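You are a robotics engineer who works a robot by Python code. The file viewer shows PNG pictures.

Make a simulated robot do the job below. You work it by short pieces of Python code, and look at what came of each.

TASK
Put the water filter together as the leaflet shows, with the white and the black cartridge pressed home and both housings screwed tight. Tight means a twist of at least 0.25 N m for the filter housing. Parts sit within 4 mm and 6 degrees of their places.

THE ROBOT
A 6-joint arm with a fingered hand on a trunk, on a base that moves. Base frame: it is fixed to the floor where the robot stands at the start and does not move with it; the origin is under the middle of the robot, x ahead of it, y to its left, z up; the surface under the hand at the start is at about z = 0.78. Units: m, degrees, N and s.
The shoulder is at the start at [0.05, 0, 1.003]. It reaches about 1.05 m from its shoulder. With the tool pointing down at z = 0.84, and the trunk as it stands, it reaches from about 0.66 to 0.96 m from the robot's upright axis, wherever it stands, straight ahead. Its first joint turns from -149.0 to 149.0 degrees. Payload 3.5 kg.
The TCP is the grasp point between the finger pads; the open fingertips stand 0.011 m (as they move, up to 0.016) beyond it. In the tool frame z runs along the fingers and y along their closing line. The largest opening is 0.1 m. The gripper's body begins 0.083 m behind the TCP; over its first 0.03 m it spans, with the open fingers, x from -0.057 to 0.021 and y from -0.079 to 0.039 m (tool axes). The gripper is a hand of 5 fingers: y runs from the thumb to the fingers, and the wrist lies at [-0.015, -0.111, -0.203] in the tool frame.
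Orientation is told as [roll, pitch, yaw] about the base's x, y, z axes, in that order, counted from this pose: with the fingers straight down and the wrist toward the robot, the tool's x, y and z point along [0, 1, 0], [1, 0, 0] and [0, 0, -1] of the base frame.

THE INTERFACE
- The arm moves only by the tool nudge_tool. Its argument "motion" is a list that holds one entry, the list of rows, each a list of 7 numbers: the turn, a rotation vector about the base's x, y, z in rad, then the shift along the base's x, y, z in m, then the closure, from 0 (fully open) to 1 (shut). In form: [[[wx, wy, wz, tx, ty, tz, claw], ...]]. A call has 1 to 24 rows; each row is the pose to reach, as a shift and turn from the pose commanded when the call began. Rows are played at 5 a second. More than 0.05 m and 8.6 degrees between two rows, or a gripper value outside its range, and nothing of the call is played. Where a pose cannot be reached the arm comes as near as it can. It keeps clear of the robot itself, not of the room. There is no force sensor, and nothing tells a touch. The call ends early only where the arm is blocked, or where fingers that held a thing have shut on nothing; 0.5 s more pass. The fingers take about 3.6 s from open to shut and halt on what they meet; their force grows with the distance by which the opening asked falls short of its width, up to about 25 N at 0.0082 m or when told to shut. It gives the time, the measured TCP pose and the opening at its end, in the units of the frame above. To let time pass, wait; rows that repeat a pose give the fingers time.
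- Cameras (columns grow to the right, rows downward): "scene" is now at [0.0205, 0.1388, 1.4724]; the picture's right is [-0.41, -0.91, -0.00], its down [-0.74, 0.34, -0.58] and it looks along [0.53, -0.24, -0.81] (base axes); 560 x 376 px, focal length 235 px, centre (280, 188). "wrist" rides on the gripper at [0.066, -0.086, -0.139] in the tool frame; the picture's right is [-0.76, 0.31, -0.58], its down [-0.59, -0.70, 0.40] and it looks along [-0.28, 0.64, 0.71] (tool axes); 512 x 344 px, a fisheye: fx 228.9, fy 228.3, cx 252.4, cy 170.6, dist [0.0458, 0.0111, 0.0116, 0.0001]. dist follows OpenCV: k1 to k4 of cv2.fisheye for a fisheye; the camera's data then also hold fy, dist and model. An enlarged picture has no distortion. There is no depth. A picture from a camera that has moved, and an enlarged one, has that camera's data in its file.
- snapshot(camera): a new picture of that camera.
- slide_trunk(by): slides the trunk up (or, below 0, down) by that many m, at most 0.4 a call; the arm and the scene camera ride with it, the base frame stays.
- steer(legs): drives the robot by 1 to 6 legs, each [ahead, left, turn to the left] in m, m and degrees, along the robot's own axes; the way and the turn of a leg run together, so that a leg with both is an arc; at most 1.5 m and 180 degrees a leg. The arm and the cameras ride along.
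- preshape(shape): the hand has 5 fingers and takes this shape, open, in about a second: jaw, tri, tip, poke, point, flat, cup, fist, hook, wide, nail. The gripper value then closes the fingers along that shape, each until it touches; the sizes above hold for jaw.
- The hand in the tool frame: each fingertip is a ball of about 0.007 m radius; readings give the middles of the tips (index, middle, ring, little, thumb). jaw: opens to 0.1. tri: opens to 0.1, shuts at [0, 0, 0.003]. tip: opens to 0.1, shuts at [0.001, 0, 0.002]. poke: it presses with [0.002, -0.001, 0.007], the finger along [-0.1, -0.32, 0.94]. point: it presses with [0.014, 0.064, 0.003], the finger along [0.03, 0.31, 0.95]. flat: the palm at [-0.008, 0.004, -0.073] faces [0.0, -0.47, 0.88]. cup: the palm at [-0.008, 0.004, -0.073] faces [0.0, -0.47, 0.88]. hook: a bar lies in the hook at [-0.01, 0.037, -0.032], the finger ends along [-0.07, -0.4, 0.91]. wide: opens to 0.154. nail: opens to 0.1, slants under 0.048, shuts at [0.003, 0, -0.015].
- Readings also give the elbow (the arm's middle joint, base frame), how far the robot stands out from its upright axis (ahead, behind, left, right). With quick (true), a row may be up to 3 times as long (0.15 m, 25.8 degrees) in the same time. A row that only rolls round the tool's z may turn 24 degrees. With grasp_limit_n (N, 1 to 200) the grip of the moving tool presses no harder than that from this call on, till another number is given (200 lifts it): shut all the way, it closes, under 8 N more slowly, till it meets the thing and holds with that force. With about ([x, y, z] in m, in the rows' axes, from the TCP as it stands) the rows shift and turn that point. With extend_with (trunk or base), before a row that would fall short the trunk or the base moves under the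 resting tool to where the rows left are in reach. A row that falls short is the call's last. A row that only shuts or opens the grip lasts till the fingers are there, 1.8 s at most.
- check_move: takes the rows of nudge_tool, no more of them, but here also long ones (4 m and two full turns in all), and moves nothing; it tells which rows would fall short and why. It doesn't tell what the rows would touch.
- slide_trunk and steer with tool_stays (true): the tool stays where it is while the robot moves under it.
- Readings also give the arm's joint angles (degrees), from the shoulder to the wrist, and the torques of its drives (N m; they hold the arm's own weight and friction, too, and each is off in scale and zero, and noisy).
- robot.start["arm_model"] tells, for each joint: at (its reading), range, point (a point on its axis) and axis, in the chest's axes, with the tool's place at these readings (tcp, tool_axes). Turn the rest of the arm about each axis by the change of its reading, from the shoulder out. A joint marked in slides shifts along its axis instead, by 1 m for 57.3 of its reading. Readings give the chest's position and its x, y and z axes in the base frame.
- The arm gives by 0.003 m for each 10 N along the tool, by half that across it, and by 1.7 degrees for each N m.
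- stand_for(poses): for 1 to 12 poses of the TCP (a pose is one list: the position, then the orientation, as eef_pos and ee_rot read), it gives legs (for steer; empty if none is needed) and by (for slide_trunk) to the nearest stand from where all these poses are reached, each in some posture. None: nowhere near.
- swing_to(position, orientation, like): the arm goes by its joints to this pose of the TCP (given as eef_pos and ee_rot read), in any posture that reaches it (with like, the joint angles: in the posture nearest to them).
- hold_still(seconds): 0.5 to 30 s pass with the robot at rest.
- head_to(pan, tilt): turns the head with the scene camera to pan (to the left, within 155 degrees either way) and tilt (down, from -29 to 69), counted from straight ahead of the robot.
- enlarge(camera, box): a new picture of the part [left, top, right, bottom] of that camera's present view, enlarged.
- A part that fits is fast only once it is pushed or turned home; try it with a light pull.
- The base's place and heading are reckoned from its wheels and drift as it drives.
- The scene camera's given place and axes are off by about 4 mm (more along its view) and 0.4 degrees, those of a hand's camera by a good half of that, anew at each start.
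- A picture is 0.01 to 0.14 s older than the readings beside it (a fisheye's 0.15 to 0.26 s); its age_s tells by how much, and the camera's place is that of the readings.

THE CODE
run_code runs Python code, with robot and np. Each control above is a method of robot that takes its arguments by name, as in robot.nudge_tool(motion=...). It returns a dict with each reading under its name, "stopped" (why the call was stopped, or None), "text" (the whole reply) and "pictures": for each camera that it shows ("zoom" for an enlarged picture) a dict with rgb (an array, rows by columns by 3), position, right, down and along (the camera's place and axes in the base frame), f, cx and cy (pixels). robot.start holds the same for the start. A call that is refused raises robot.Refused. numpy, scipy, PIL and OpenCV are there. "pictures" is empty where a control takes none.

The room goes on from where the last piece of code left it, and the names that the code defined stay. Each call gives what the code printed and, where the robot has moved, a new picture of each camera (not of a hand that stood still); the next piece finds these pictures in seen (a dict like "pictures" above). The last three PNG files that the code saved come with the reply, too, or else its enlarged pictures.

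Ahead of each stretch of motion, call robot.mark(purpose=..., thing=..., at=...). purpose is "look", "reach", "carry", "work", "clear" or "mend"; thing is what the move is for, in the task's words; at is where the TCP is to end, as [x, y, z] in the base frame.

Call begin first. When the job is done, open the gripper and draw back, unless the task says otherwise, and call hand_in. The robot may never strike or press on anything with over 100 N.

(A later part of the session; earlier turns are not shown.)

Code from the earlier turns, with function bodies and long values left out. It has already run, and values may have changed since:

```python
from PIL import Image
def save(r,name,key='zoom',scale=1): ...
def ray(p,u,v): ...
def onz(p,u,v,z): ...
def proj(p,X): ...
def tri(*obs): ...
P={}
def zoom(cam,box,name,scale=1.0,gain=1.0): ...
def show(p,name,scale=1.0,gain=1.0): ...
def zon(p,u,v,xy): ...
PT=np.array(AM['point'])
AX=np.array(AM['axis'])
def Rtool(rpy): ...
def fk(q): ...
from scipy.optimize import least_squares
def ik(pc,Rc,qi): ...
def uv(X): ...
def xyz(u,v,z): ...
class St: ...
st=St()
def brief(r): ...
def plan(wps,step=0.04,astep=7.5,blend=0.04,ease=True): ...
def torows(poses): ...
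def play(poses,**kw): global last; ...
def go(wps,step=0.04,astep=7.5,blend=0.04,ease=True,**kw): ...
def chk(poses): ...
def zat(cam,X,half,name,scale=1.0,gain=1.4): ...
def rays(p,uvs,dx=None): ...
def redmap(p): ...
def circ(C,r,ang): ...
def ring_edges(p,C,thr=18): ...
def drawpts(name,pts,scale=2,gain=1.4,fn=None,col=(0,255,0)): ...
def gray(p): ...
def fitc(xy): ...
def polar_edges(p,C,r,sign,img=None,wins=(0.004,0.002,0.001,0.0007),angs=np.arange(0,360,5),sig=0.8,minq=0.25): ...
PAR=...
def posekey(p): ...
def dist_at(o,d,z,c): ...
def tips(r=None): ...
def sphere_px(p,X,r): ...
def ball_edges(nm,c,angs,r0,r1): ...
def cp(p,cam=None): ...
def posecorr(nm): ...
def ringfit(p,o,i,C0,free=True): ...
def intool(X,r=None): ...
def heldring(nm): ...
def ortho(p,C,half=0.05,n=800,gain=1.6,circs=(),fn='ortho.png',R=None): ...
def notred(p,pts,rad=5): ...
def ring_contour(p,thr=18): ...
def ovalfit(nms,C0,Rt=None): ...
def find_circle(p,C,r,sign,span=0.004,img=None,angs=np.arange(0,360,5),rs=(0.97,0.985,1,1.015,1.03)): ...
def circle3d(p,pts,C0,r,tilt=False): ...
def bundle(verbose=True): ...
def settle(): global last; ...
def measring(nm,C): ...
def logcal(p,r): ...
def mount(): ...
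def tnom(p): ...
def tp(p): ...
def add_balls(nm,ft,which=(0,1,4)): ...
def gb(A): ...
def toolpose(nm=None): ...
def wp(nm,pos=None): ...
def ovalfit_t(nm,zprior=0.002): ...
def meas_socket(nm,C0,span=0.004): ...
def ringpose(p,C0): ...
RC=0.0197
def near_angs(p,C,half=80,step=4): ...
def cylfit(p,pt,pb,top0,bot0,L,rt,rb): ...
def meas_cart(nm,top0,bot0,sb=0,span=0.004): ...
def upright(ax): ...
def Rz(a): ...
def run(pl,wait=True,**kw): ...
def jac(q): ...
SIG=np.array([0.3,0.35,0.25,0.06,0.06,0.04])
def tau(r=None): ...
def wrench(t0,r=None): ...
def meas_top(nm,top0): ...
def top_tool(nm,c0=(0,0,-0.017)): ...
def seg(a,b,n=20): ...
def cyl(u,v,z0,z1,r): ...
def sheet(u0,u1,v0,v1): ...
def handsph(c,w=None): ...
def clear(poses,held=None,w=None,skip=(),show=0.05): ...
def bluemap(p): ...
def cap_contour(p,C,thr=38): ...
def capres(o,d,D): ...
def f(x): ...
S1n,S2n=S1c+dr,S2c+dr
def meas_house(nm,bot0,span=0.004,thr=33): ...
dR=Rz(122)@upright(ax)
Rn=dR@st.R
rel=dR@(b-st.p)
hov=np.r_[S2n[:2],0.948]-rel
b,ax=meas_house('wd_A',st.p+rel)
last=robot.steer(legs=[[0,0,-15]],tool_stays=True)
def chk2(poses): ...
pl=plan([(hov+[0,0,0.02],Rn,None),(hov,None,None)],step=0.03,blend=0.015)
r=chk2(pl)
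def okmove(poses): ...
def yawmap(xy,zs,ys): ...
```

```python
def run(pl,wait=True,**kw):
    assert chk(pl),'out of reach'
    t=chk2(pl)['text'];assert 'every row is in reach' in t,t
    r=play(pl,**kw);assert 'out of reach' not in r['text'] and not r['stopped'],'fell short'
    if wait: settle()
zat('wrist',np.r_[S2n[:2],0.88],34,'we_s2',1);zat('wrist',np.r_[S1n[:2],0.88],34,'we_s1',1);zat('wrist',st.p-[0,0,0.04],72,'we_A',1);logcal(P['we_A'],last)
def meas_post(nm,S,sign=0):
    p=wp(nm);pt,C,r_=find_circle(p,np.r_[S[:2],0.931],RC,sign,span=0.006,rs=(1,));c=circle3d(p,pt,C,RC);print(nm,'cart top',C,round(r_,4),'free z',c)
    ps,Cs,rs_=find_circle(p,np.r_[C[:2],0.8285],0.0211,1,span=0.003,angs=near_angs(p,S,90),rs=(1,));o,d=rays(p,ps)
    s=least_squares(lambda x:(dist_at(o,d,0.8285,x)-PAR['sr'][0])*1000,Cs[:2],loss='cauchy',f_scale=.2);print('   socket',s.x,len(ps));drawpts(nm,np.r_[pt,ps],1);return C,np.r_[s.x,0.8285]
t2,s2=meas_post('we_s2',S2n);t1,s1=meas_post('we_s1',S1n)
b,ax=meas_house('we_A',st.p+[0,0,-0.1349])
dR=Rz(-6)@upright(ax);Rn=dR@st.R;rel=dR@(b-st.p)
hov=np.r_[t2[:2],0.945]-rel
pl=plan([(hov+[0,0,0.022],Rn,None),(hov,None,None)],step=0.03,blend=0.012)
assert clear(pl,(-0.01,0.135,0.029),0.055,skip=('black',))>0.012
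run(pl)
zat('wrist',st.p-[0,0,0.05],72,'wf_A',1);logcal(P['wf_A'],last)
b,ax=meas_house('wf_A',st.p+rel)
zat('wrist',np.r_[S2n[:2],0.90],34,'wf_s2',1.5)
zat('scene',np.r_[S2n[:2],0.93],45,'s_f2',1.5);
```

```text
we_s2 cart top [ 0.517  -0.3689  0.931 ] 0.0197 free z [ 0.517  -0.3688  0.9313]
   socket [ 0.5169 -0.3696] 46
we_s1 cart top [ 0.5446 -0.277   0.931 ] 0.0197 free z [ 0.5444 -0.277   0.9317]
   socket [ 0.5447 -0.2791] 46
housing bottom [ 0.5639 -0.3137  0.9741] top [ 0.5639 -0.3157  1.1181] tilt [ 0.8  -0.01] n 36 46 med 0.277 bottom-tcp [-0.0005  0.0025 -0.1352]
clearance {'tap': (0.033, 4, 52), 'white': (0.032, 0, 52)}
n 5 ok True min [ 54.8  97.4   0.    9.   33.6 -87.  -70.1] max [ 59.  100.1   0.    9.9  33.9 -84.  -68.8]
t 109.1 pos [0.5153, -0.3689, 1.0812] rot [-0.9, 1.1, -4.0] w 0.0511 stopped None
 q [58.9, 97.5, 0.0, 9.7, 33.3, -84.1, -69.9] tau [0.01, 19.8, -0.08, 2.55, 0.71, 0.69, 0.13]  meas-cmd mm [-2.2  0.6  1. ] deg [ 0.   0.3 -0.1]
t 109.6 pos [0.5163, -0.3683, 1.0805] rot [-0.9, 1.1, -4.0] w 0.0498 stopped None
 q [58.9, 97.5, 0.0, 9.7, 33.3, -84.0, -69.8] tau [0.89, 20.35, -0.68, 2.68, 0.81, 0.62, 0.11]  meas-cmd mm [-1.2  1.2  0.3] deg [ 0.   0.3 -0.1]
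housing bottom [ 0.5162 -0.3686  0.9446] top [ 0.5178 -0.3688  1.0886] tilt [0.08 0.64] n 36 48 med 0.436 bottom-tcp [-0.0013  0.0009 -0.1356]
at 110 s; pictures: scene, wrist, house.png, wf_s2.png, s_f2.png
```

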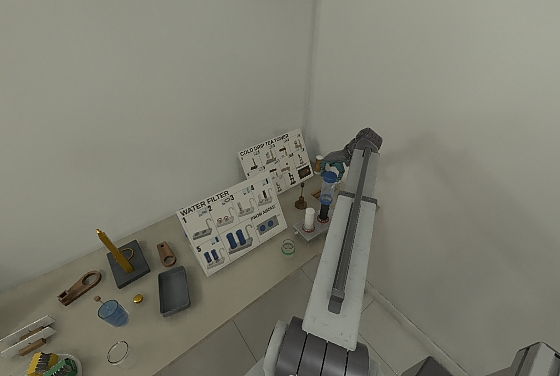

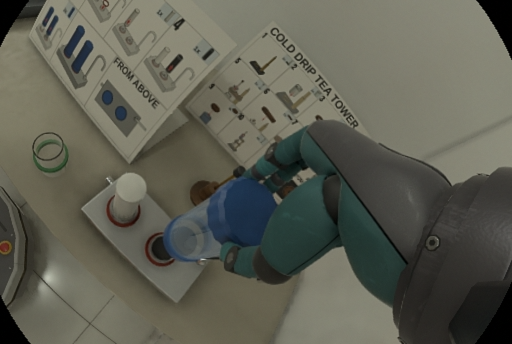

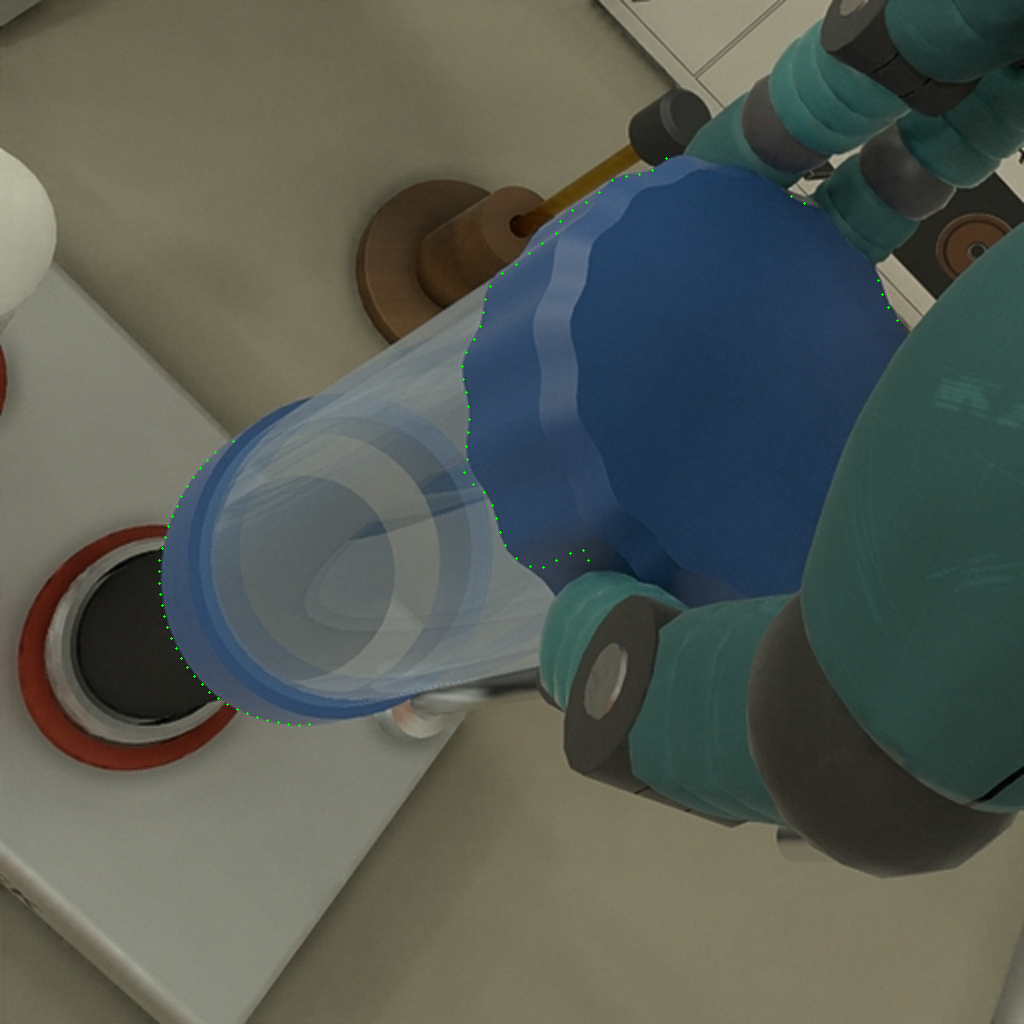

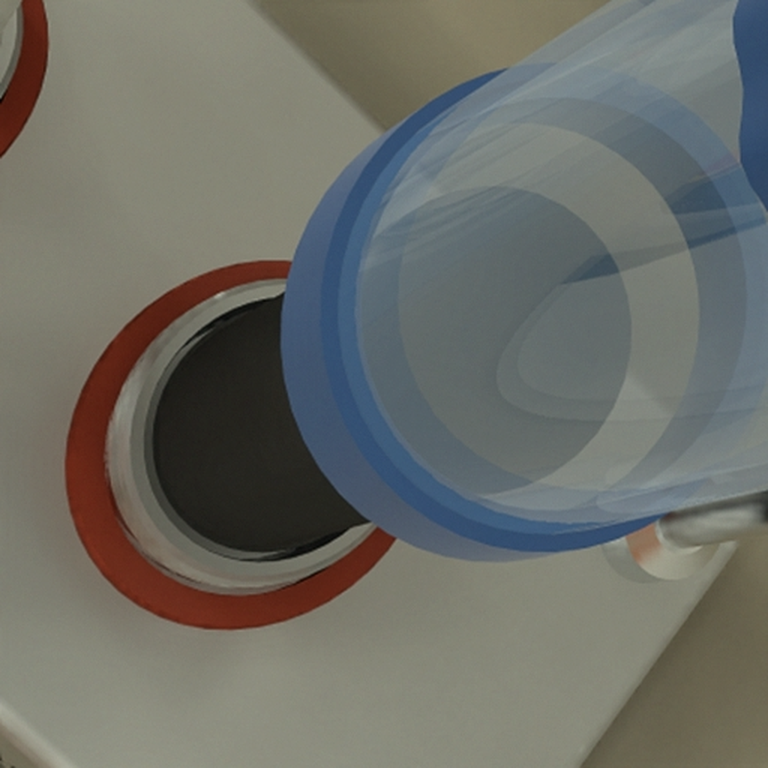

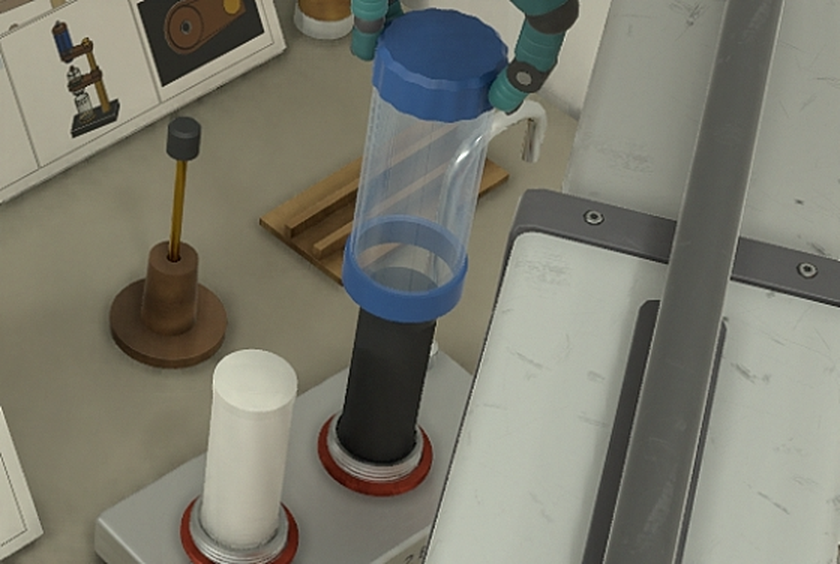

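```python
t2,s2=meas_post('wf_s2',s2,1)
dR=upright(ax);Rn=dR@st.R;rel=dR@(b-st.p)
run(plan([(np.r_[t2[:2],0.925]-rel,Rn,None),(np.r_[s2[:2],0.845]-rel,None,None)],step=0.02,blend=0.005))
t0=tau()
zat('wrist',st.p-[0,0,0.05],72,'wg_A',1);logcal(P['wg_A'],last)
b,ax=meas_house('wg_A',st.p+rel)
zat('wrist',np.r_[S2n[:2],0.835],32,'wg_s2',2)
zat('scene',np.r_[S2n[:2],0.84],18,'s_g2',1.5);
```

```text
wf_s2 cart top [ 0.5165 -0.3704  0.931 ] 0.0197 free z [ 0.5165 -0.3704  0.9312]
   socket [ 0.5162 -0.3712] 46
n 6 ok True min [ 59.2  88.5   0.    9.5  34.1 -83.1 -75.6] max [ 59.4  96.4   0.    9.7  35.2 -76.6 -70.9]
t 111.6 pos [0.5143, -0.371, 0.9795] rot [-0.9, 0.4, -4.1] w 0.0498 stopped None
 q [59.3, 88.5, 0.0, 9.5, 34.9, -76.6, -75.4] tau [1.07, 19.64, -0.27, -2.08, 0.82, 0.61, 0.11]  meas-cmd mm [-1.7  0.9 -1.2] deg [ 0.1  0.2 -0.2]
t 112.1 pos [0.5143, -0.3709, 0.9795] rot [-0.9, 0.4, -4.1] w 0.0498 stopped None
 q [59.3, 88.5, 0.0, 9.5, 34.9, -76.6, -75.4] tau [0.95, 19.81, 0.19, -1.64, 0.77, 0.6, 0.14]  meas-cmd mm [-1.7  1.  -1.2] deg [ 0.1  0.2 -0.2]
housing bottom [ 0.5168 -0.3714  0.8448] top [ 0.5162 -0.3713  0.9888] tilt [-0.02 -0.25] n 31 45 med 0.327 bottom-tcp [ 0.0008  0.0006 -0.1358]
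at 112 s; pictures: scene, wrist, house.png, wg_s2.png, s_g2.png
```

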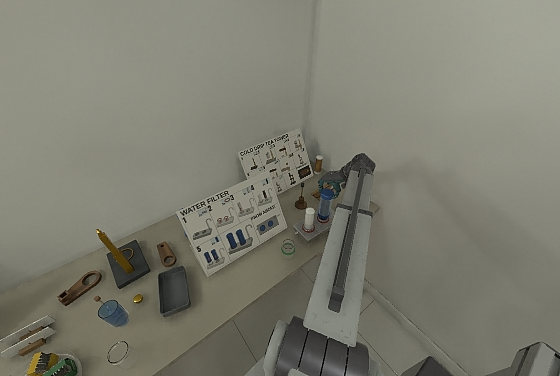

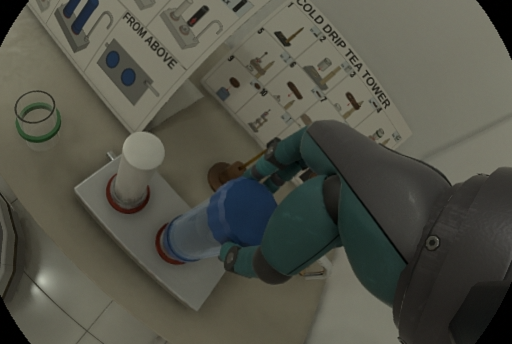

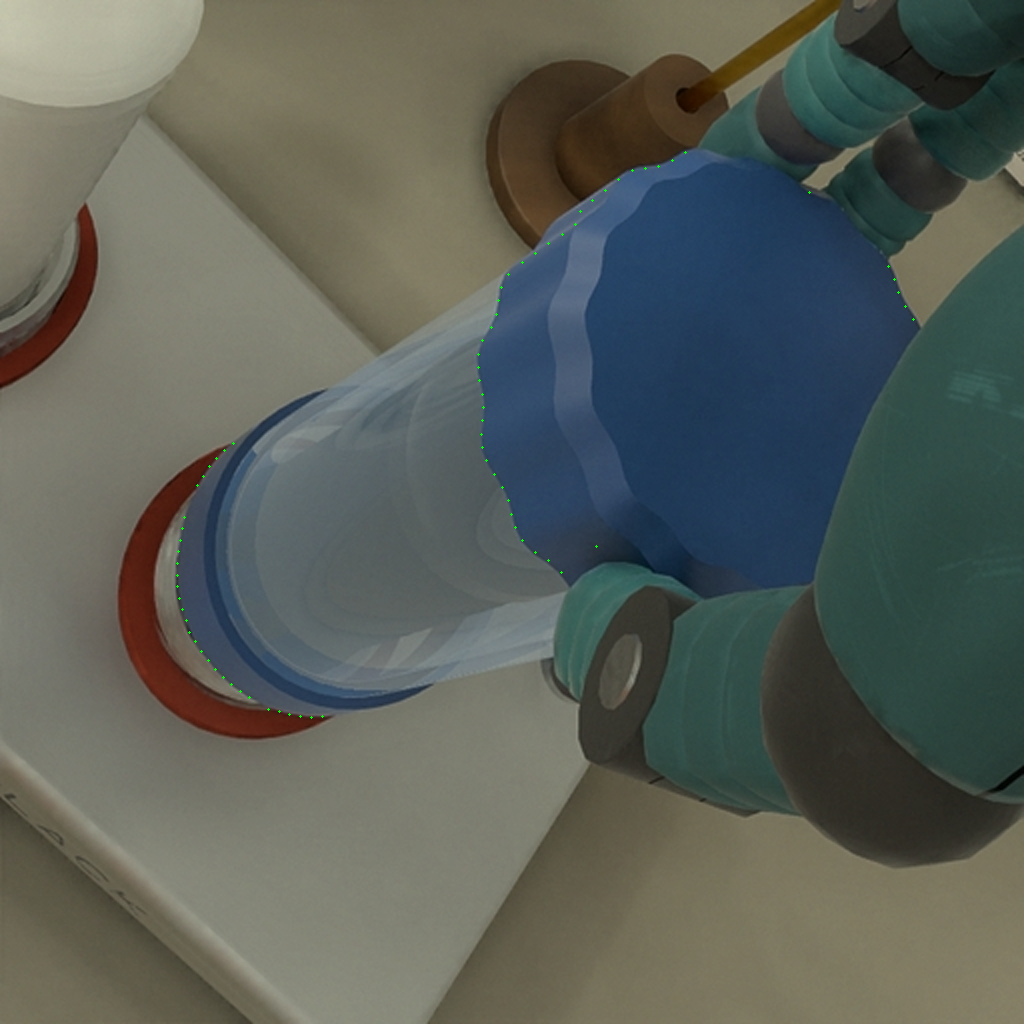

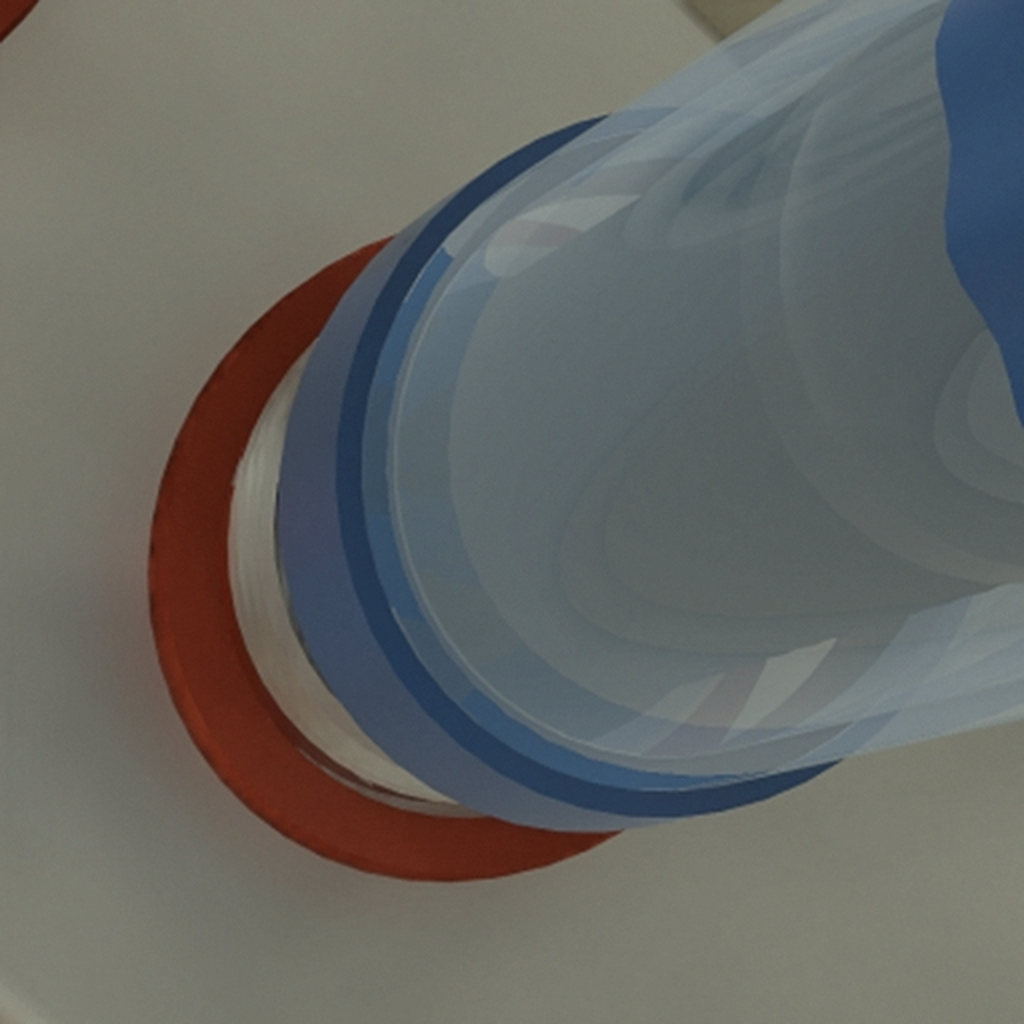

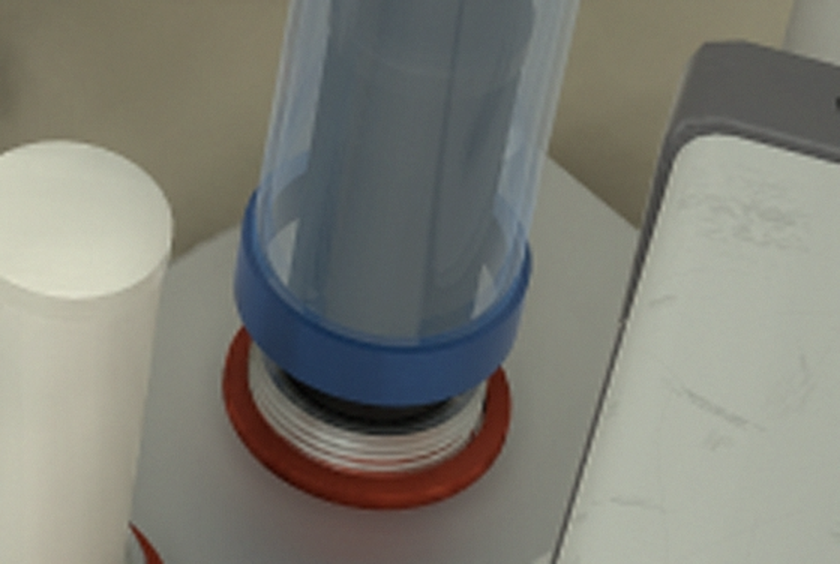

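```python
def ring_xy(p,C0,half=65):
    C0=np.r_[C0[:2],0.8122];pts,C,r_=find_circle(p,C0,0.0294,-1,span=0.003,img=redmap(p),angs=near_angs(p,C0,half),rs=(1,));o,d=rays(p,pts)
    return least_squares(lambda x:(dist_at(o,d,0.8122,x)-0.0294)*1000,C[:2],loss='cauchy',f_scale=.2).x
pf=cp('wf_s2');ps,Cs,_=find_circle(pf,s2,0.0211,1,span=0.003,angs=near_angs(pf,s2,90),rs=(1,));o,d=rays(pf,ps);sx=least_squares(lambda x:(dist_at(o,d,0.8285,x)-PAR['sr'][0])*1000,Cs[:2],loss='cauchy',f_scale=.2).x
off2=sx-ring_xy(pf,s2);s2g=ring_xy(wp('wg_s2'),s2)+off2;print('ring->socket',off2,'socket now',s2g,'housing',b)
pS=cp('s_g2');pb,C,r_=find_circle(pS,b,0.029,-1,span=0.003,img=bluemap(pS),angs=near_angs(pS,b),rs=(1,));print('scene: housing',C,r_,'socket',ring_xy(pS,s2,80)+off2)
rel=b-st.p
def arc(c,z0,z1,deg,rel,claw,step=8.0,R0=None):
    R0=st.R if R0 is None else R0
    n=max(1,int(np.ceil(abs(deg)/step)));return [(np.r_[c[:2],z0+(z1-z0)*k/n]-Rz(deg*k/n)@rel,Rz(deg*k/n)@R0,claw) for k in range(1,n+1)]
for dg in(-150,-160,-170,-180,-190,30,45,60): print(dg,chk2(arc(s2g,0.82,0.82,dg,rel,1.0))['text'][:150].split('\n')[0])
robot.mark(purpose='carry',thing='filter housing',at=(np.r_[s2g,0.8235]-rel).tolist())
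play([(np.r_[s2g,z]-rel,st.R,1.0) for z in(0.838,0.832,0.828,0.8255,0.8235)]);settle();wrench(t0)
zat('wrist',np.r_[S2n[:2],0.825],32,'wh_s2',1.5)
zat('scene',np.r_[S2n[:2],0.83],18,'s_h2',1.5);
```

```text
ring->socket [0.0008 0.0003] socket now [ 0.5159 -0.37  ] housing [ 0.5168 -0.3714  0.8448]
scene: housing [ 0.5153 -0.3685  0.8448] 0.02871842279662931 socket [ 0.5152 -0.3705]
-150 every row is in reach
-160 every row is in reach
-170 every row is in reach
-180 every row is in reach
-190 would fall short: row 23, 24 (row 23: joint 5 at its end (1 is at the shoulder); short by 0.001 m and 99.0 degrees; another posture of the arm reaches
30 every row is in reach
45 every row is in reach
60 every row is in reach
t 113.3 pos [0.514, -0.3697, 0.9644] rot [-1.0, 0.3, -3.9] w 0.0497 stopped None
 q [59.4, 87.0, 0.0, 9.5, 35.2, -75.4, -76.5] tau [-0.14, 11.22, 0.07, 1.49, -0.22, 1.23, -0.1]  meas-cmd mm [-1.1  0.9  5.1] deg [-0.1  0.1  0. ]
t 113.8 pos [0.5141, -0.3697, 0.9644] rot [-1.0, 0.3, -3.9] w 0.0494 stopped None
 q [59.4, 87.0, 0.0, 9.5, 35.2, -75.4, -76.4] tau [-0.44, 11.46, -0.05, 2.0, -0.1, 1.14, 0.02]  meas-cmd mm [-1.   0.9  5.1] deg [-0.1  0.1  0. ]
 on hand F [-3.8  1.2 13.7] M [0.1  0.09 0.1 ]
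at 114 s; pictures: scene, wrist, wh_s2.png, s_h2.png
```

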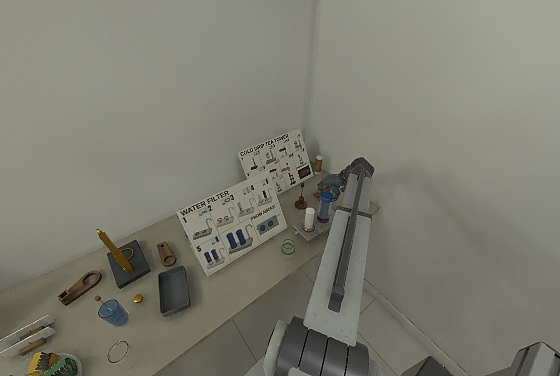

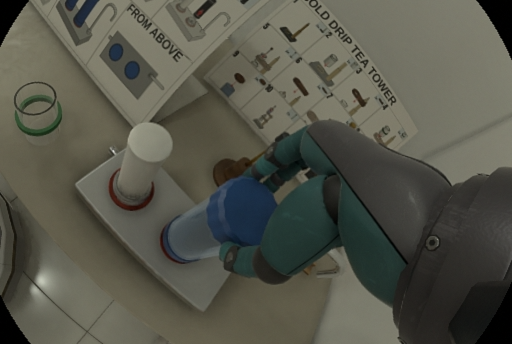

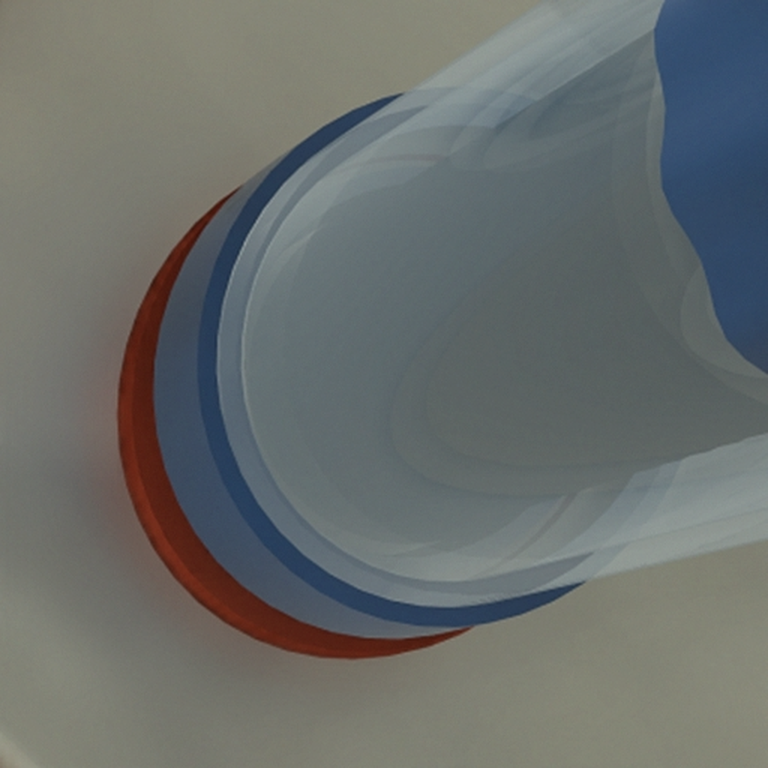

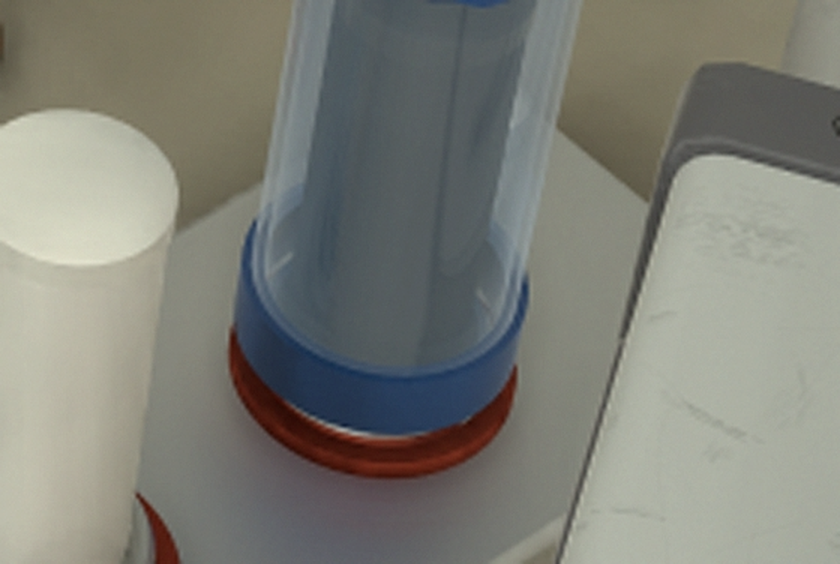

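```python
def gapfit(nms,S,zs):
    D=[]
    for p in nms:
        rx=ring_xy(p,S,65 if p['f']<3000 else 75)
        best=None
        for z in zs:
            pb,C,r_=find_circle(p,np.r_[rx,z],0.029,-1,span=0.003,img=bluemap(p),angs=near_angs(p,S,70),rs=(1,))
        o,d=rays(p,pb);D.append((o-np.r_[rx,0],d))
        s=least_squares(lambda x:(dist_at(*D[-1],x[0],off2)-0.029)*1000,[zs[0]],loss='soft_l1',f_scale=.3);print(' if concentric z',s.x.round(4),'res',np.abs(s.fun).mean().round(2),'free',circle3d(p,pb,C,0.029)-np.r_[rx,0])
    if len(D)>1:
        s=least_squares(lambda x:np.concatenate([(dist_at(o,d,x[2],x)-0.029)*1000 for o,d in D]),[0,0,zs[0]],loss='soft_l1',f_scale=.3);print('joint: offset from socket',s.x[:2]-off2,'z',s.x[2].round(4))
print(P['wh_s2']['f'],P['s_h2']['f'])
gapfit([cp('wg_s2'),cp('s_g2')],s2,[0.843]);gapfit([cp('wh_s2'),cp('s_h2')],s2,[0.825])
zat('wrist',st.p-[0,0,0.05],72,'wh_A',1)
ims=[ortho(tp(nm),np.array([0,0,0.0]),half=0.05,n=500) for nm in('wc_A','wg_A','wh_A')];Image.fromarray(np.hstack(ims)).save('ortho.png')
ims=[ortho(tp(nm),np.array([0,0,0.135]),half=0.05,n=500,circs=[([0,0,0],0.029)]) for nm in('wc_A','wg_A','wh_A')];Image.fromarray(np.hstack(ims)).save('o1.png')
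```

```text
1546.2 3647.5
 if concentric z [0.8502] res 0.24 free [ 0.0012 -0.0007  0.847 ]
 if concentric z [0.8432] res 0.44 free [ 0.0046 -0.0071  0.8338]
joint: offset from socket [ 0.0018 -0.0023] z 0.8401
 if concentric z [0.8242] res 0.13 free [-0.0005  0.0015  0.8305]
 if concentric z [0.8248] res 0.16 free [-0.0056  0.0166  0.8449]
joint: offset from socket [-0.0002  0.0002] z 0.825
at 114 s; pictures: wh_A.png, ortho.png, o1.png
```

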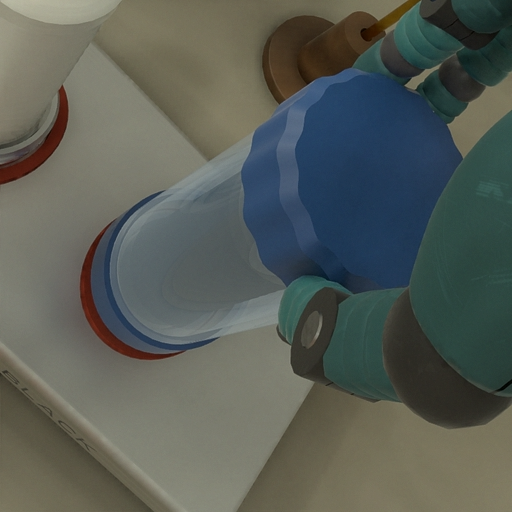

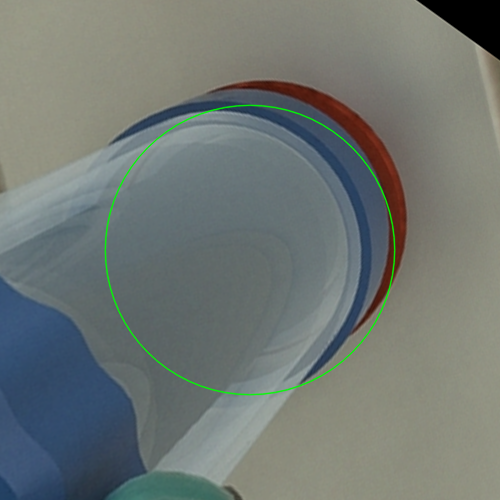

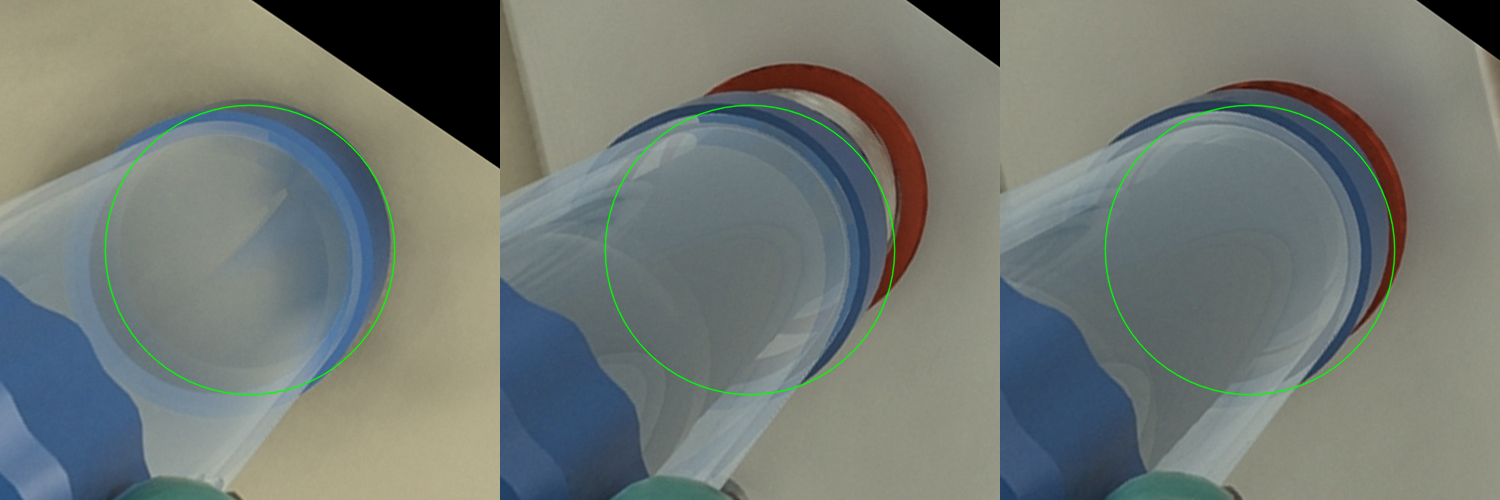

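```python
rel=np.array([0.0004,0.0005,-0.1358]);cen=(st.p+rel)[:2];zb=st.p[2]+rel[2]
robot.mark(purpose='work',thing='filter housing',at=(st.p-[0,0,0.004]).tolist())
pl=arc(cen,zb+0.002,zb+0.001,-88,rel,1.0);print(clear(pl,None,0.055,skip=('black',)))
run(pl)
def state(tag,S):
    ps=[]
    if zat('wrist',np.r_[S[:2],0.825],32,'w'+tag,1.5): ps.append(cp('w'+tag))
    zat('scene',np.r_[S[:2],0.83],18,'s'+tag,1)
    gapfit(ps,S,[ZB[0]]);print('ring xy',ring_xy(ps[0],S))
ZB=[0.823];state('i2',s2);print(last['fingertips'])
```

```text
clearance {'tap': (0.024, 6, 19), 'white': (0.043, 10, 12)}
0.024
n 11 ok True min [ 46.2  86.3   0.    5.2 -22.4 -70.3 -69.3] max [ 58.9  86.7   0.    8.7  33.7 -49.6  37.8]
t 116.5 pos [0.514, -0.3699, 0.9633] rot [-0.7, 0.0, -92.0] w 0.0489 stopped None
 q [46.3, 86.6, 0.0, 5.5, -22.3, -56.1, 37.7] tau [3.35, 13.87, 0.29, -0.59, -0.96, 0.51, 0.11]  meas-cmd mm [-1.  -0.2  3. ] deg [-0.2 -0.2 -0.1]
t 117.0 pos [0.514, -0.3699, 0.9633] rot [-0.7, 0.1, -92.0] w 0.0489 stopped None
 q [46.3, 86.6, 0.0, 5.5, -22.3, -56.2, 37.7] tau [3.31, 14.07, 0.03, -0.58, -1.01, 0.51, 0.08]  meas-cmd mm [-1.  -0.2  3. ] deg [-0.1 -0.2 -0.1]
 if concentric z [0.8242] res 0.16 free [0.0014 0.0015 0.8289]
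ring xy [ 0.5152 -0.3711]
[[0.0087, 0.0339, 0.0045], [-0.0087, 0.0335, 0.0027], [-0.0234, -0.0185, -0.0549], [-0.0318, -0.0172, -0.0627], [0.0007, -0.0324, 0.0028]]
at 117 s; pictures: scene, wrist, wi2.png, si2.png
```

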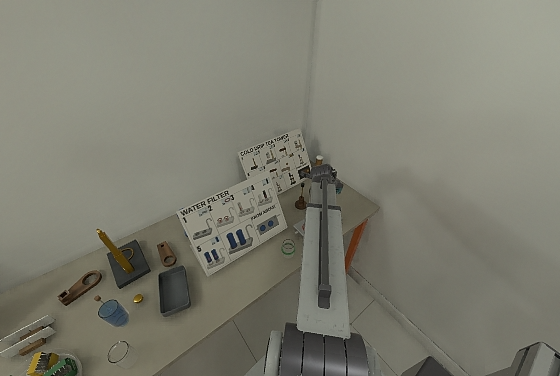

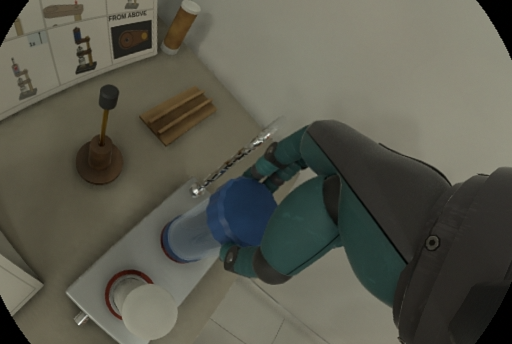

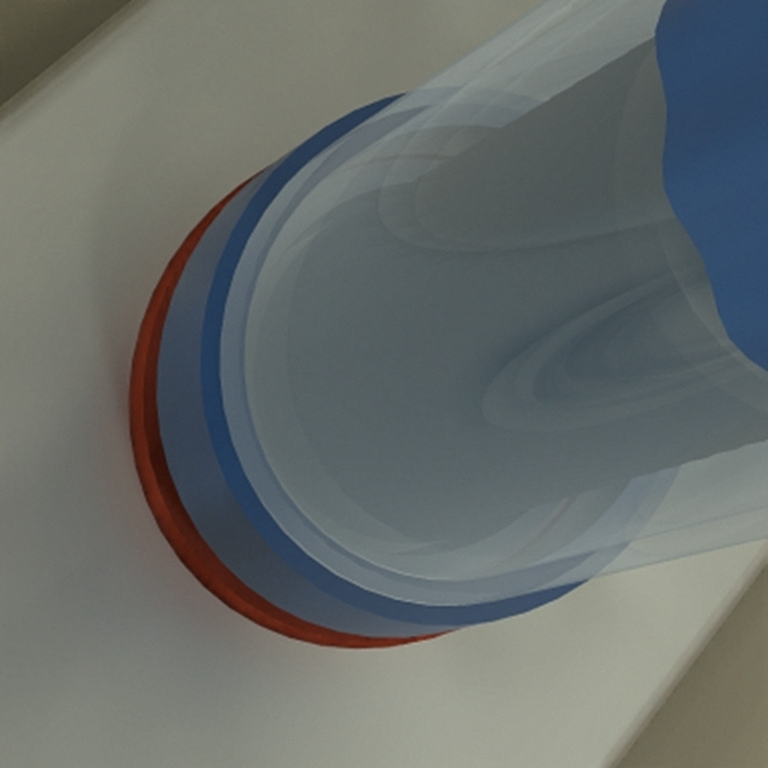

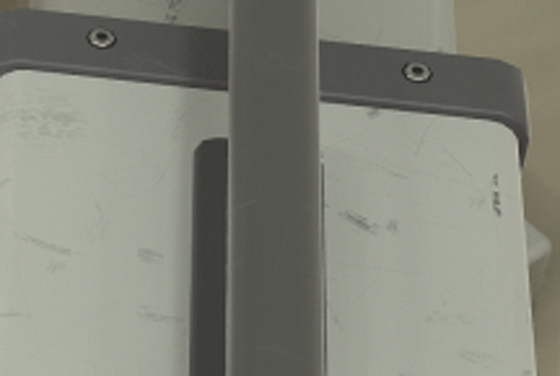

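```python
FREE=[([55.2,113.5,0,13.1,29.6,-90.2,-48.9],[0.75,19.5,0,9.87,0.61,0.92,0.12]),([55.2,97.3,0,10.1,30.7,-76.2,-57.0],[1.19,20.09,0,2.77,0.62,0.63,0.16]),
([54.3,82.9,0,17,32,-61.7,-61.4],[1.01,23.56,0,-4.39,0.53,0.75,0.09]),([54.7,75.4,0,17.8,34.7,-55.6,-66.7],[0.74,22.57,0,-7.65,0.55,0.68,0.13]),
([38.9,72,0,2.2,34.9,-50.3,-64.2],[0.75,15.6,0,-9.3,0.56,0.71,0.15]),([35.3,92.6,0,12.5,-37,-94.9,92.1],[1.07,20.3,0,-0.03,-0.83,0.38,0.165]),
([37.3,78.1,0,18,-25.4,-105.2,135.8],[1.28,22.58,0,-6.5,-0.56,-0.2,0.125]),([37.5,76,0,18.2,-25.2,-103.2,136.5],[0.79,22.1,0,-7.13,-0.61,-0.21,0.13]),
([27.4,75,0,4.9,-30.8,-96.2,125.1],[0.81,16.16,0,-7.85,-0.63,-0.05,0.115]),([27.3,73.5,0,5.3,-30.7,-95,125.8],[1.13,16.26,0,-8.64,-0.71,-0.07,0.13]),
([54.5,82.9,0,4.1,-36.8,-75.9,82.5],[0.81,16.46,0,-4.4,-0.85,0.515,0.175]),([17.1,81.1,0,3.2,-28.6,-103.3,126.5],[1.24,15.87,0,-5.13,-0.73,-0.09,0.14]),
([19.8,96.1,0,5.6,-23.8,-67.4,41.5],[1.06,17.88,0,1.5,-0.44,0.94,0.12]),([25.4,95.5,0,6.4,2.2,-58.5,-4.1],[0.34,18.75,0,1.6,-0.05,1.07,0.15]),
([27.9,83,0,7.1,15.8,-48.8,-26.8],[0.74,18.73,0,-4.1,0.25,1.04,0.16]),([25,90.2,0,2.7,-34.2,-104.9,110.4],[0.88,15.36,0,-0.65,-0.79,0.14,0.155]),
([-27.9,85.1,0,1.7,-27.8,-109.9,129.2],[0.95,14.56,0,-3.27,-0.67,-0.085,0.13]),([26.7,81.1,0,3.3,-33.6,-96.4,114.1],[0.78,15.49,0,-4.98,-0.79,0.09,0.11])]
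IDX=[0,1,3,4,5,6]
def pots(q):
    p,R,fr=fk(q);Rw,tw=fr[4];return np.r_[(Rw@PT[5]+tw)[2],R[2],(fr[1][0]@AX[3])[2]]
def feats(q):
    q=np.array(q,float);F=[]
    for i in IDX:
        qq=q.copy();qq[i]+=0.01;F.append((pots(qq)-pots(q))/np.radians(0.01))
    return np.array(F)
FF=np.array([feats(q) for q,t in FREE]);TT=np.array([np.array(t)[IDX] for q,t in FREE])
def gm(x,F): return (F@x[:5])*(1+x[5:11])+x[11:17]
gs=least_squares(lambda x:np.r_[((gm(x,FF)-TT)/SIG).ravel(),x[5:11]/0.04],np.r_[20,0,0,0,5,np.zeros(12)]);print(gs.x.round(2),(gm(gs.x,FF)-TT).std(0))
def load(rs=None):
    rs=rs or [last];q=np.mean([r['joint angles'] for r in rs],0);t=np.mean([tau(r) for r in rs],0);d=(t-gm(gs.x,feats(q)))/(1+gs.x[5:11])
    A=np.r_[jac(q)/SIG[:,None],np.diag(1/np.array([15,15,30,1,1,1.]))];w=-np.linalg.lstsq(A,np.r_[d/SIG,np.zeros(6)],rcond=None)[0];CA=np.array(last['chest axes']).T
    print(' on hand F',(CA@w[:3]).round(1),'M',(CA@w[3:]).round(2),'sd Mz',np.sqrt(np.linalg.inv(A.T@A)[5,5]).round(2));return np.r_[CA@w[:3],CA@w[3:]]
load([{'joint angles':[59.3,88.5,0,9.5,34.9,-76.6,-75.4],'joint torques':[1.0,19.72,0,-1.86,0.8,0.6,0.125]}])
load([{'joint angles':[59.4,87.0,0,9.5,35.2,-75.4,-76.4],'joint torques':[-0.29,11.34,0,1.75,-0.16,1.18,-0.04]}])
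load();
```

```text
[27.23  0.03  0.78 -1.19  1.34 -0.    0.02 -0.01  0.01 -0.02 -0.    0.89 -0.01 -0.93 -0.05  0.36  0.12] [0.2258 0.2622 0.178  0.0411 0.0436 0.0217]
 on hand F [ 0.2 -0.2 -0.3] M [0.09 0.11 0.02] sd Mz 0.06
 on hand F [-3.3  2.7 13.3] M [0.15 0.1  0.05] sd Mz 0.06
 on hand F [2.2 3.1 6.2] M [ 0.06 -0.19  0.16] sd Mz 0.09
at 117 s; pictures: none, as the robot has not moved
```

```python
def zref(tag,X,sign=-1):
    if not zat('wrist',X,34,'w'+tag,1): return
    p=wp('w'+tag);pt,C,r_=find_circle(p,X+[0,0,st.p[2]-last['eef_pos'][2]],RC,0,span=0.004,rs=(0.99,1,1.01));pt=notred(p,pt);c=circle3d(p,pt,C,RC);print('white top - tcp',c-st.p,len(pt))
zref('i1',t1)
zb=st.p[2]+rel[2];rel=Rz(-88)@rel
run(arc(cen,zb,zb-0.0015,-88,rel,1.0));load()
rel=Rz(-88)@rel
zref('j1',t1);state('j2',s2);zat('wrist',st.p-[0,0,0.05],72,'wj_A',1.5);
```

```text
white top - tcp [ 0.0283  0.0915 -0.0327] 57
n 11 ok True min [  40.9   86.3    0.     6.   -36.8 -107.1   47.6] max [ 45.1  86.9   0.   13.9 -27.  -59.8 118.7]
t 119.5 pos [0.515, -0.3685, 0.9627] rot [-0.6, 0.4, -179.6] w 0.0489 stopped None
 q [41.7, 87.2, 0.0, 13.8, -31.3, -106.9, 118.6] tau [2.78, 13.43, -0.05, -4.75, -0.02, -0.06, 0.05]  meas-cmd mm [-0.8  1.1  3.9] deg [-0.3 -0.2  0.3]
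t 120.0 pos [0.515, -0.3685, 0.9627] rot [-0.7, 0.4, -179.6] w 0.0489 stopped None
 q [41.7, 87.2, 0.0, 13.9, -31.3, -107.0, 118.5] tau [2.93, 12.91, -0.05, -3.57, -0.17, -0.04, -0.01]  meas-cmd mm [-0.8  1.1  3.9] deg [-0.2 -0.2  0.3]
 on hand F [ 3.3 -0.1 10.8] M [-0.19 -0.07  0.01] sd Mz 0.06
white top - tcp [ 0.0262  0.0935 -0.0325] 53
 if concentric z [0.8245] res 0.12 free [ 0.0019 -0.0006  0.8296]
ring xy [ 0.5133 -0.3703]
at 120 s; pictures: scene, wrist, wj2.png, sj2.png, wj_A.png
```

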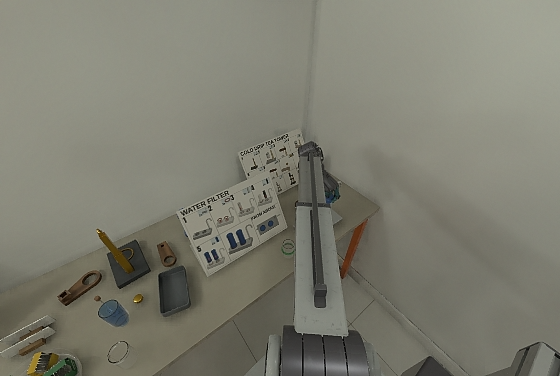

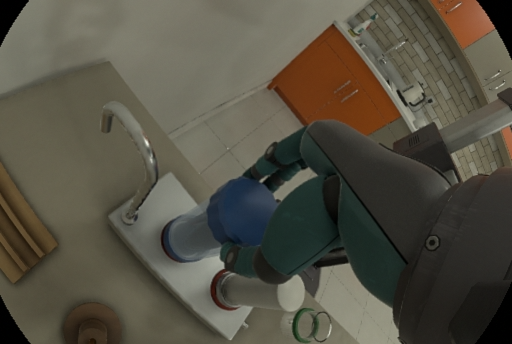

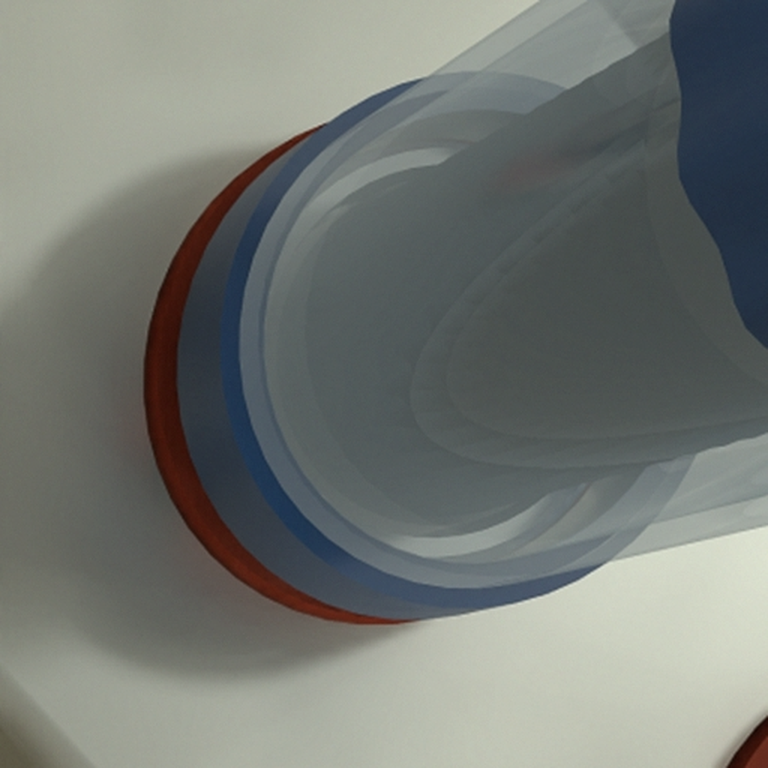

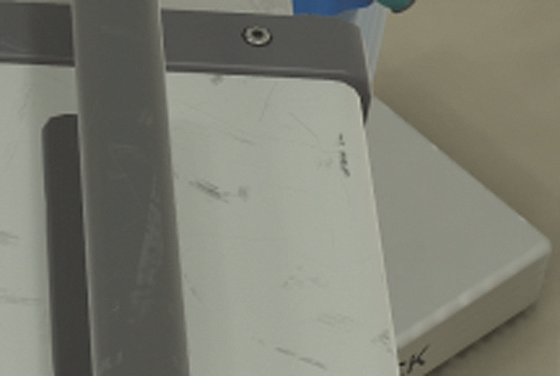

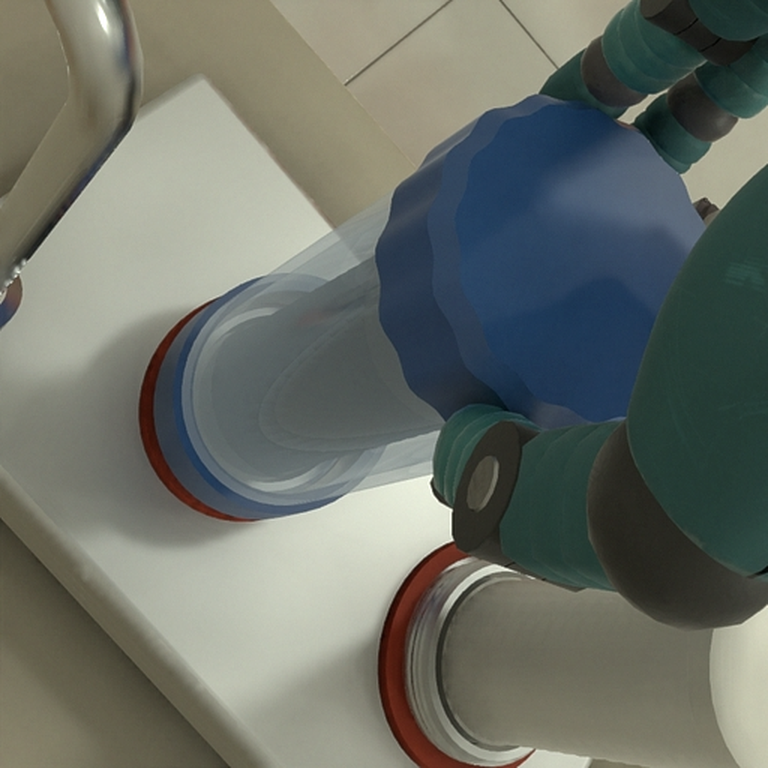

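```python
z0=st.p.copy()
play([(z0+[0,0,0.0035],st.R,1.0),(z0+[0,0,0.0065],st.R,1.0)]);r1=last;settle();load([r1,last]);zref('k1',t1);state('k2',s2)
```

```text
t 120.6 pos [0.5159, -0.3701, 0.9639] rot [-1.0, 0.4, -179.7] w 0.0489 stopped None
 q [41.8, 87.4, 0.0, 13.8, -31.2, -107.2, 118.4] tau [2.39, 23.66, -0.13, -3.02, -1.52, -0.35, 0.2]  meas-cmd mm [ 0.1 -0.5 -1.4] deg [ 0.1 -0.2  0.2]
t 121.1 pos [0.5159, -0.3701, 0.964] rot [-1.0, 0.4, -179.8] w 0.0485 stopped None
 q [41.8, 87.4, 0.0, 13.8, -31.2, -107.2, 118.4] tau [2.25, 23.63, -0.34, -2.46, -1.64, -0.25, 0.27]  meas-cmd mm [ 0.1 -0.5 -1.3] deg [ 0.1 -0.2  0.1]
 on hand F [ 1.9  0.7 -4.3] M [-0.06 -0.04  0.04] sd Mz 0.06
white top - tcp [ 0.0264  0.0937 -0.0333] 53
 if concentric z [0.8245] res 0.09 free [ 0.0017 -0.0004  0.8288]
ring xy [ 0.514  -0.3703]
at 121 s; pictures: scene, wrist, wk1.png, wk2.png, sk2.png
```

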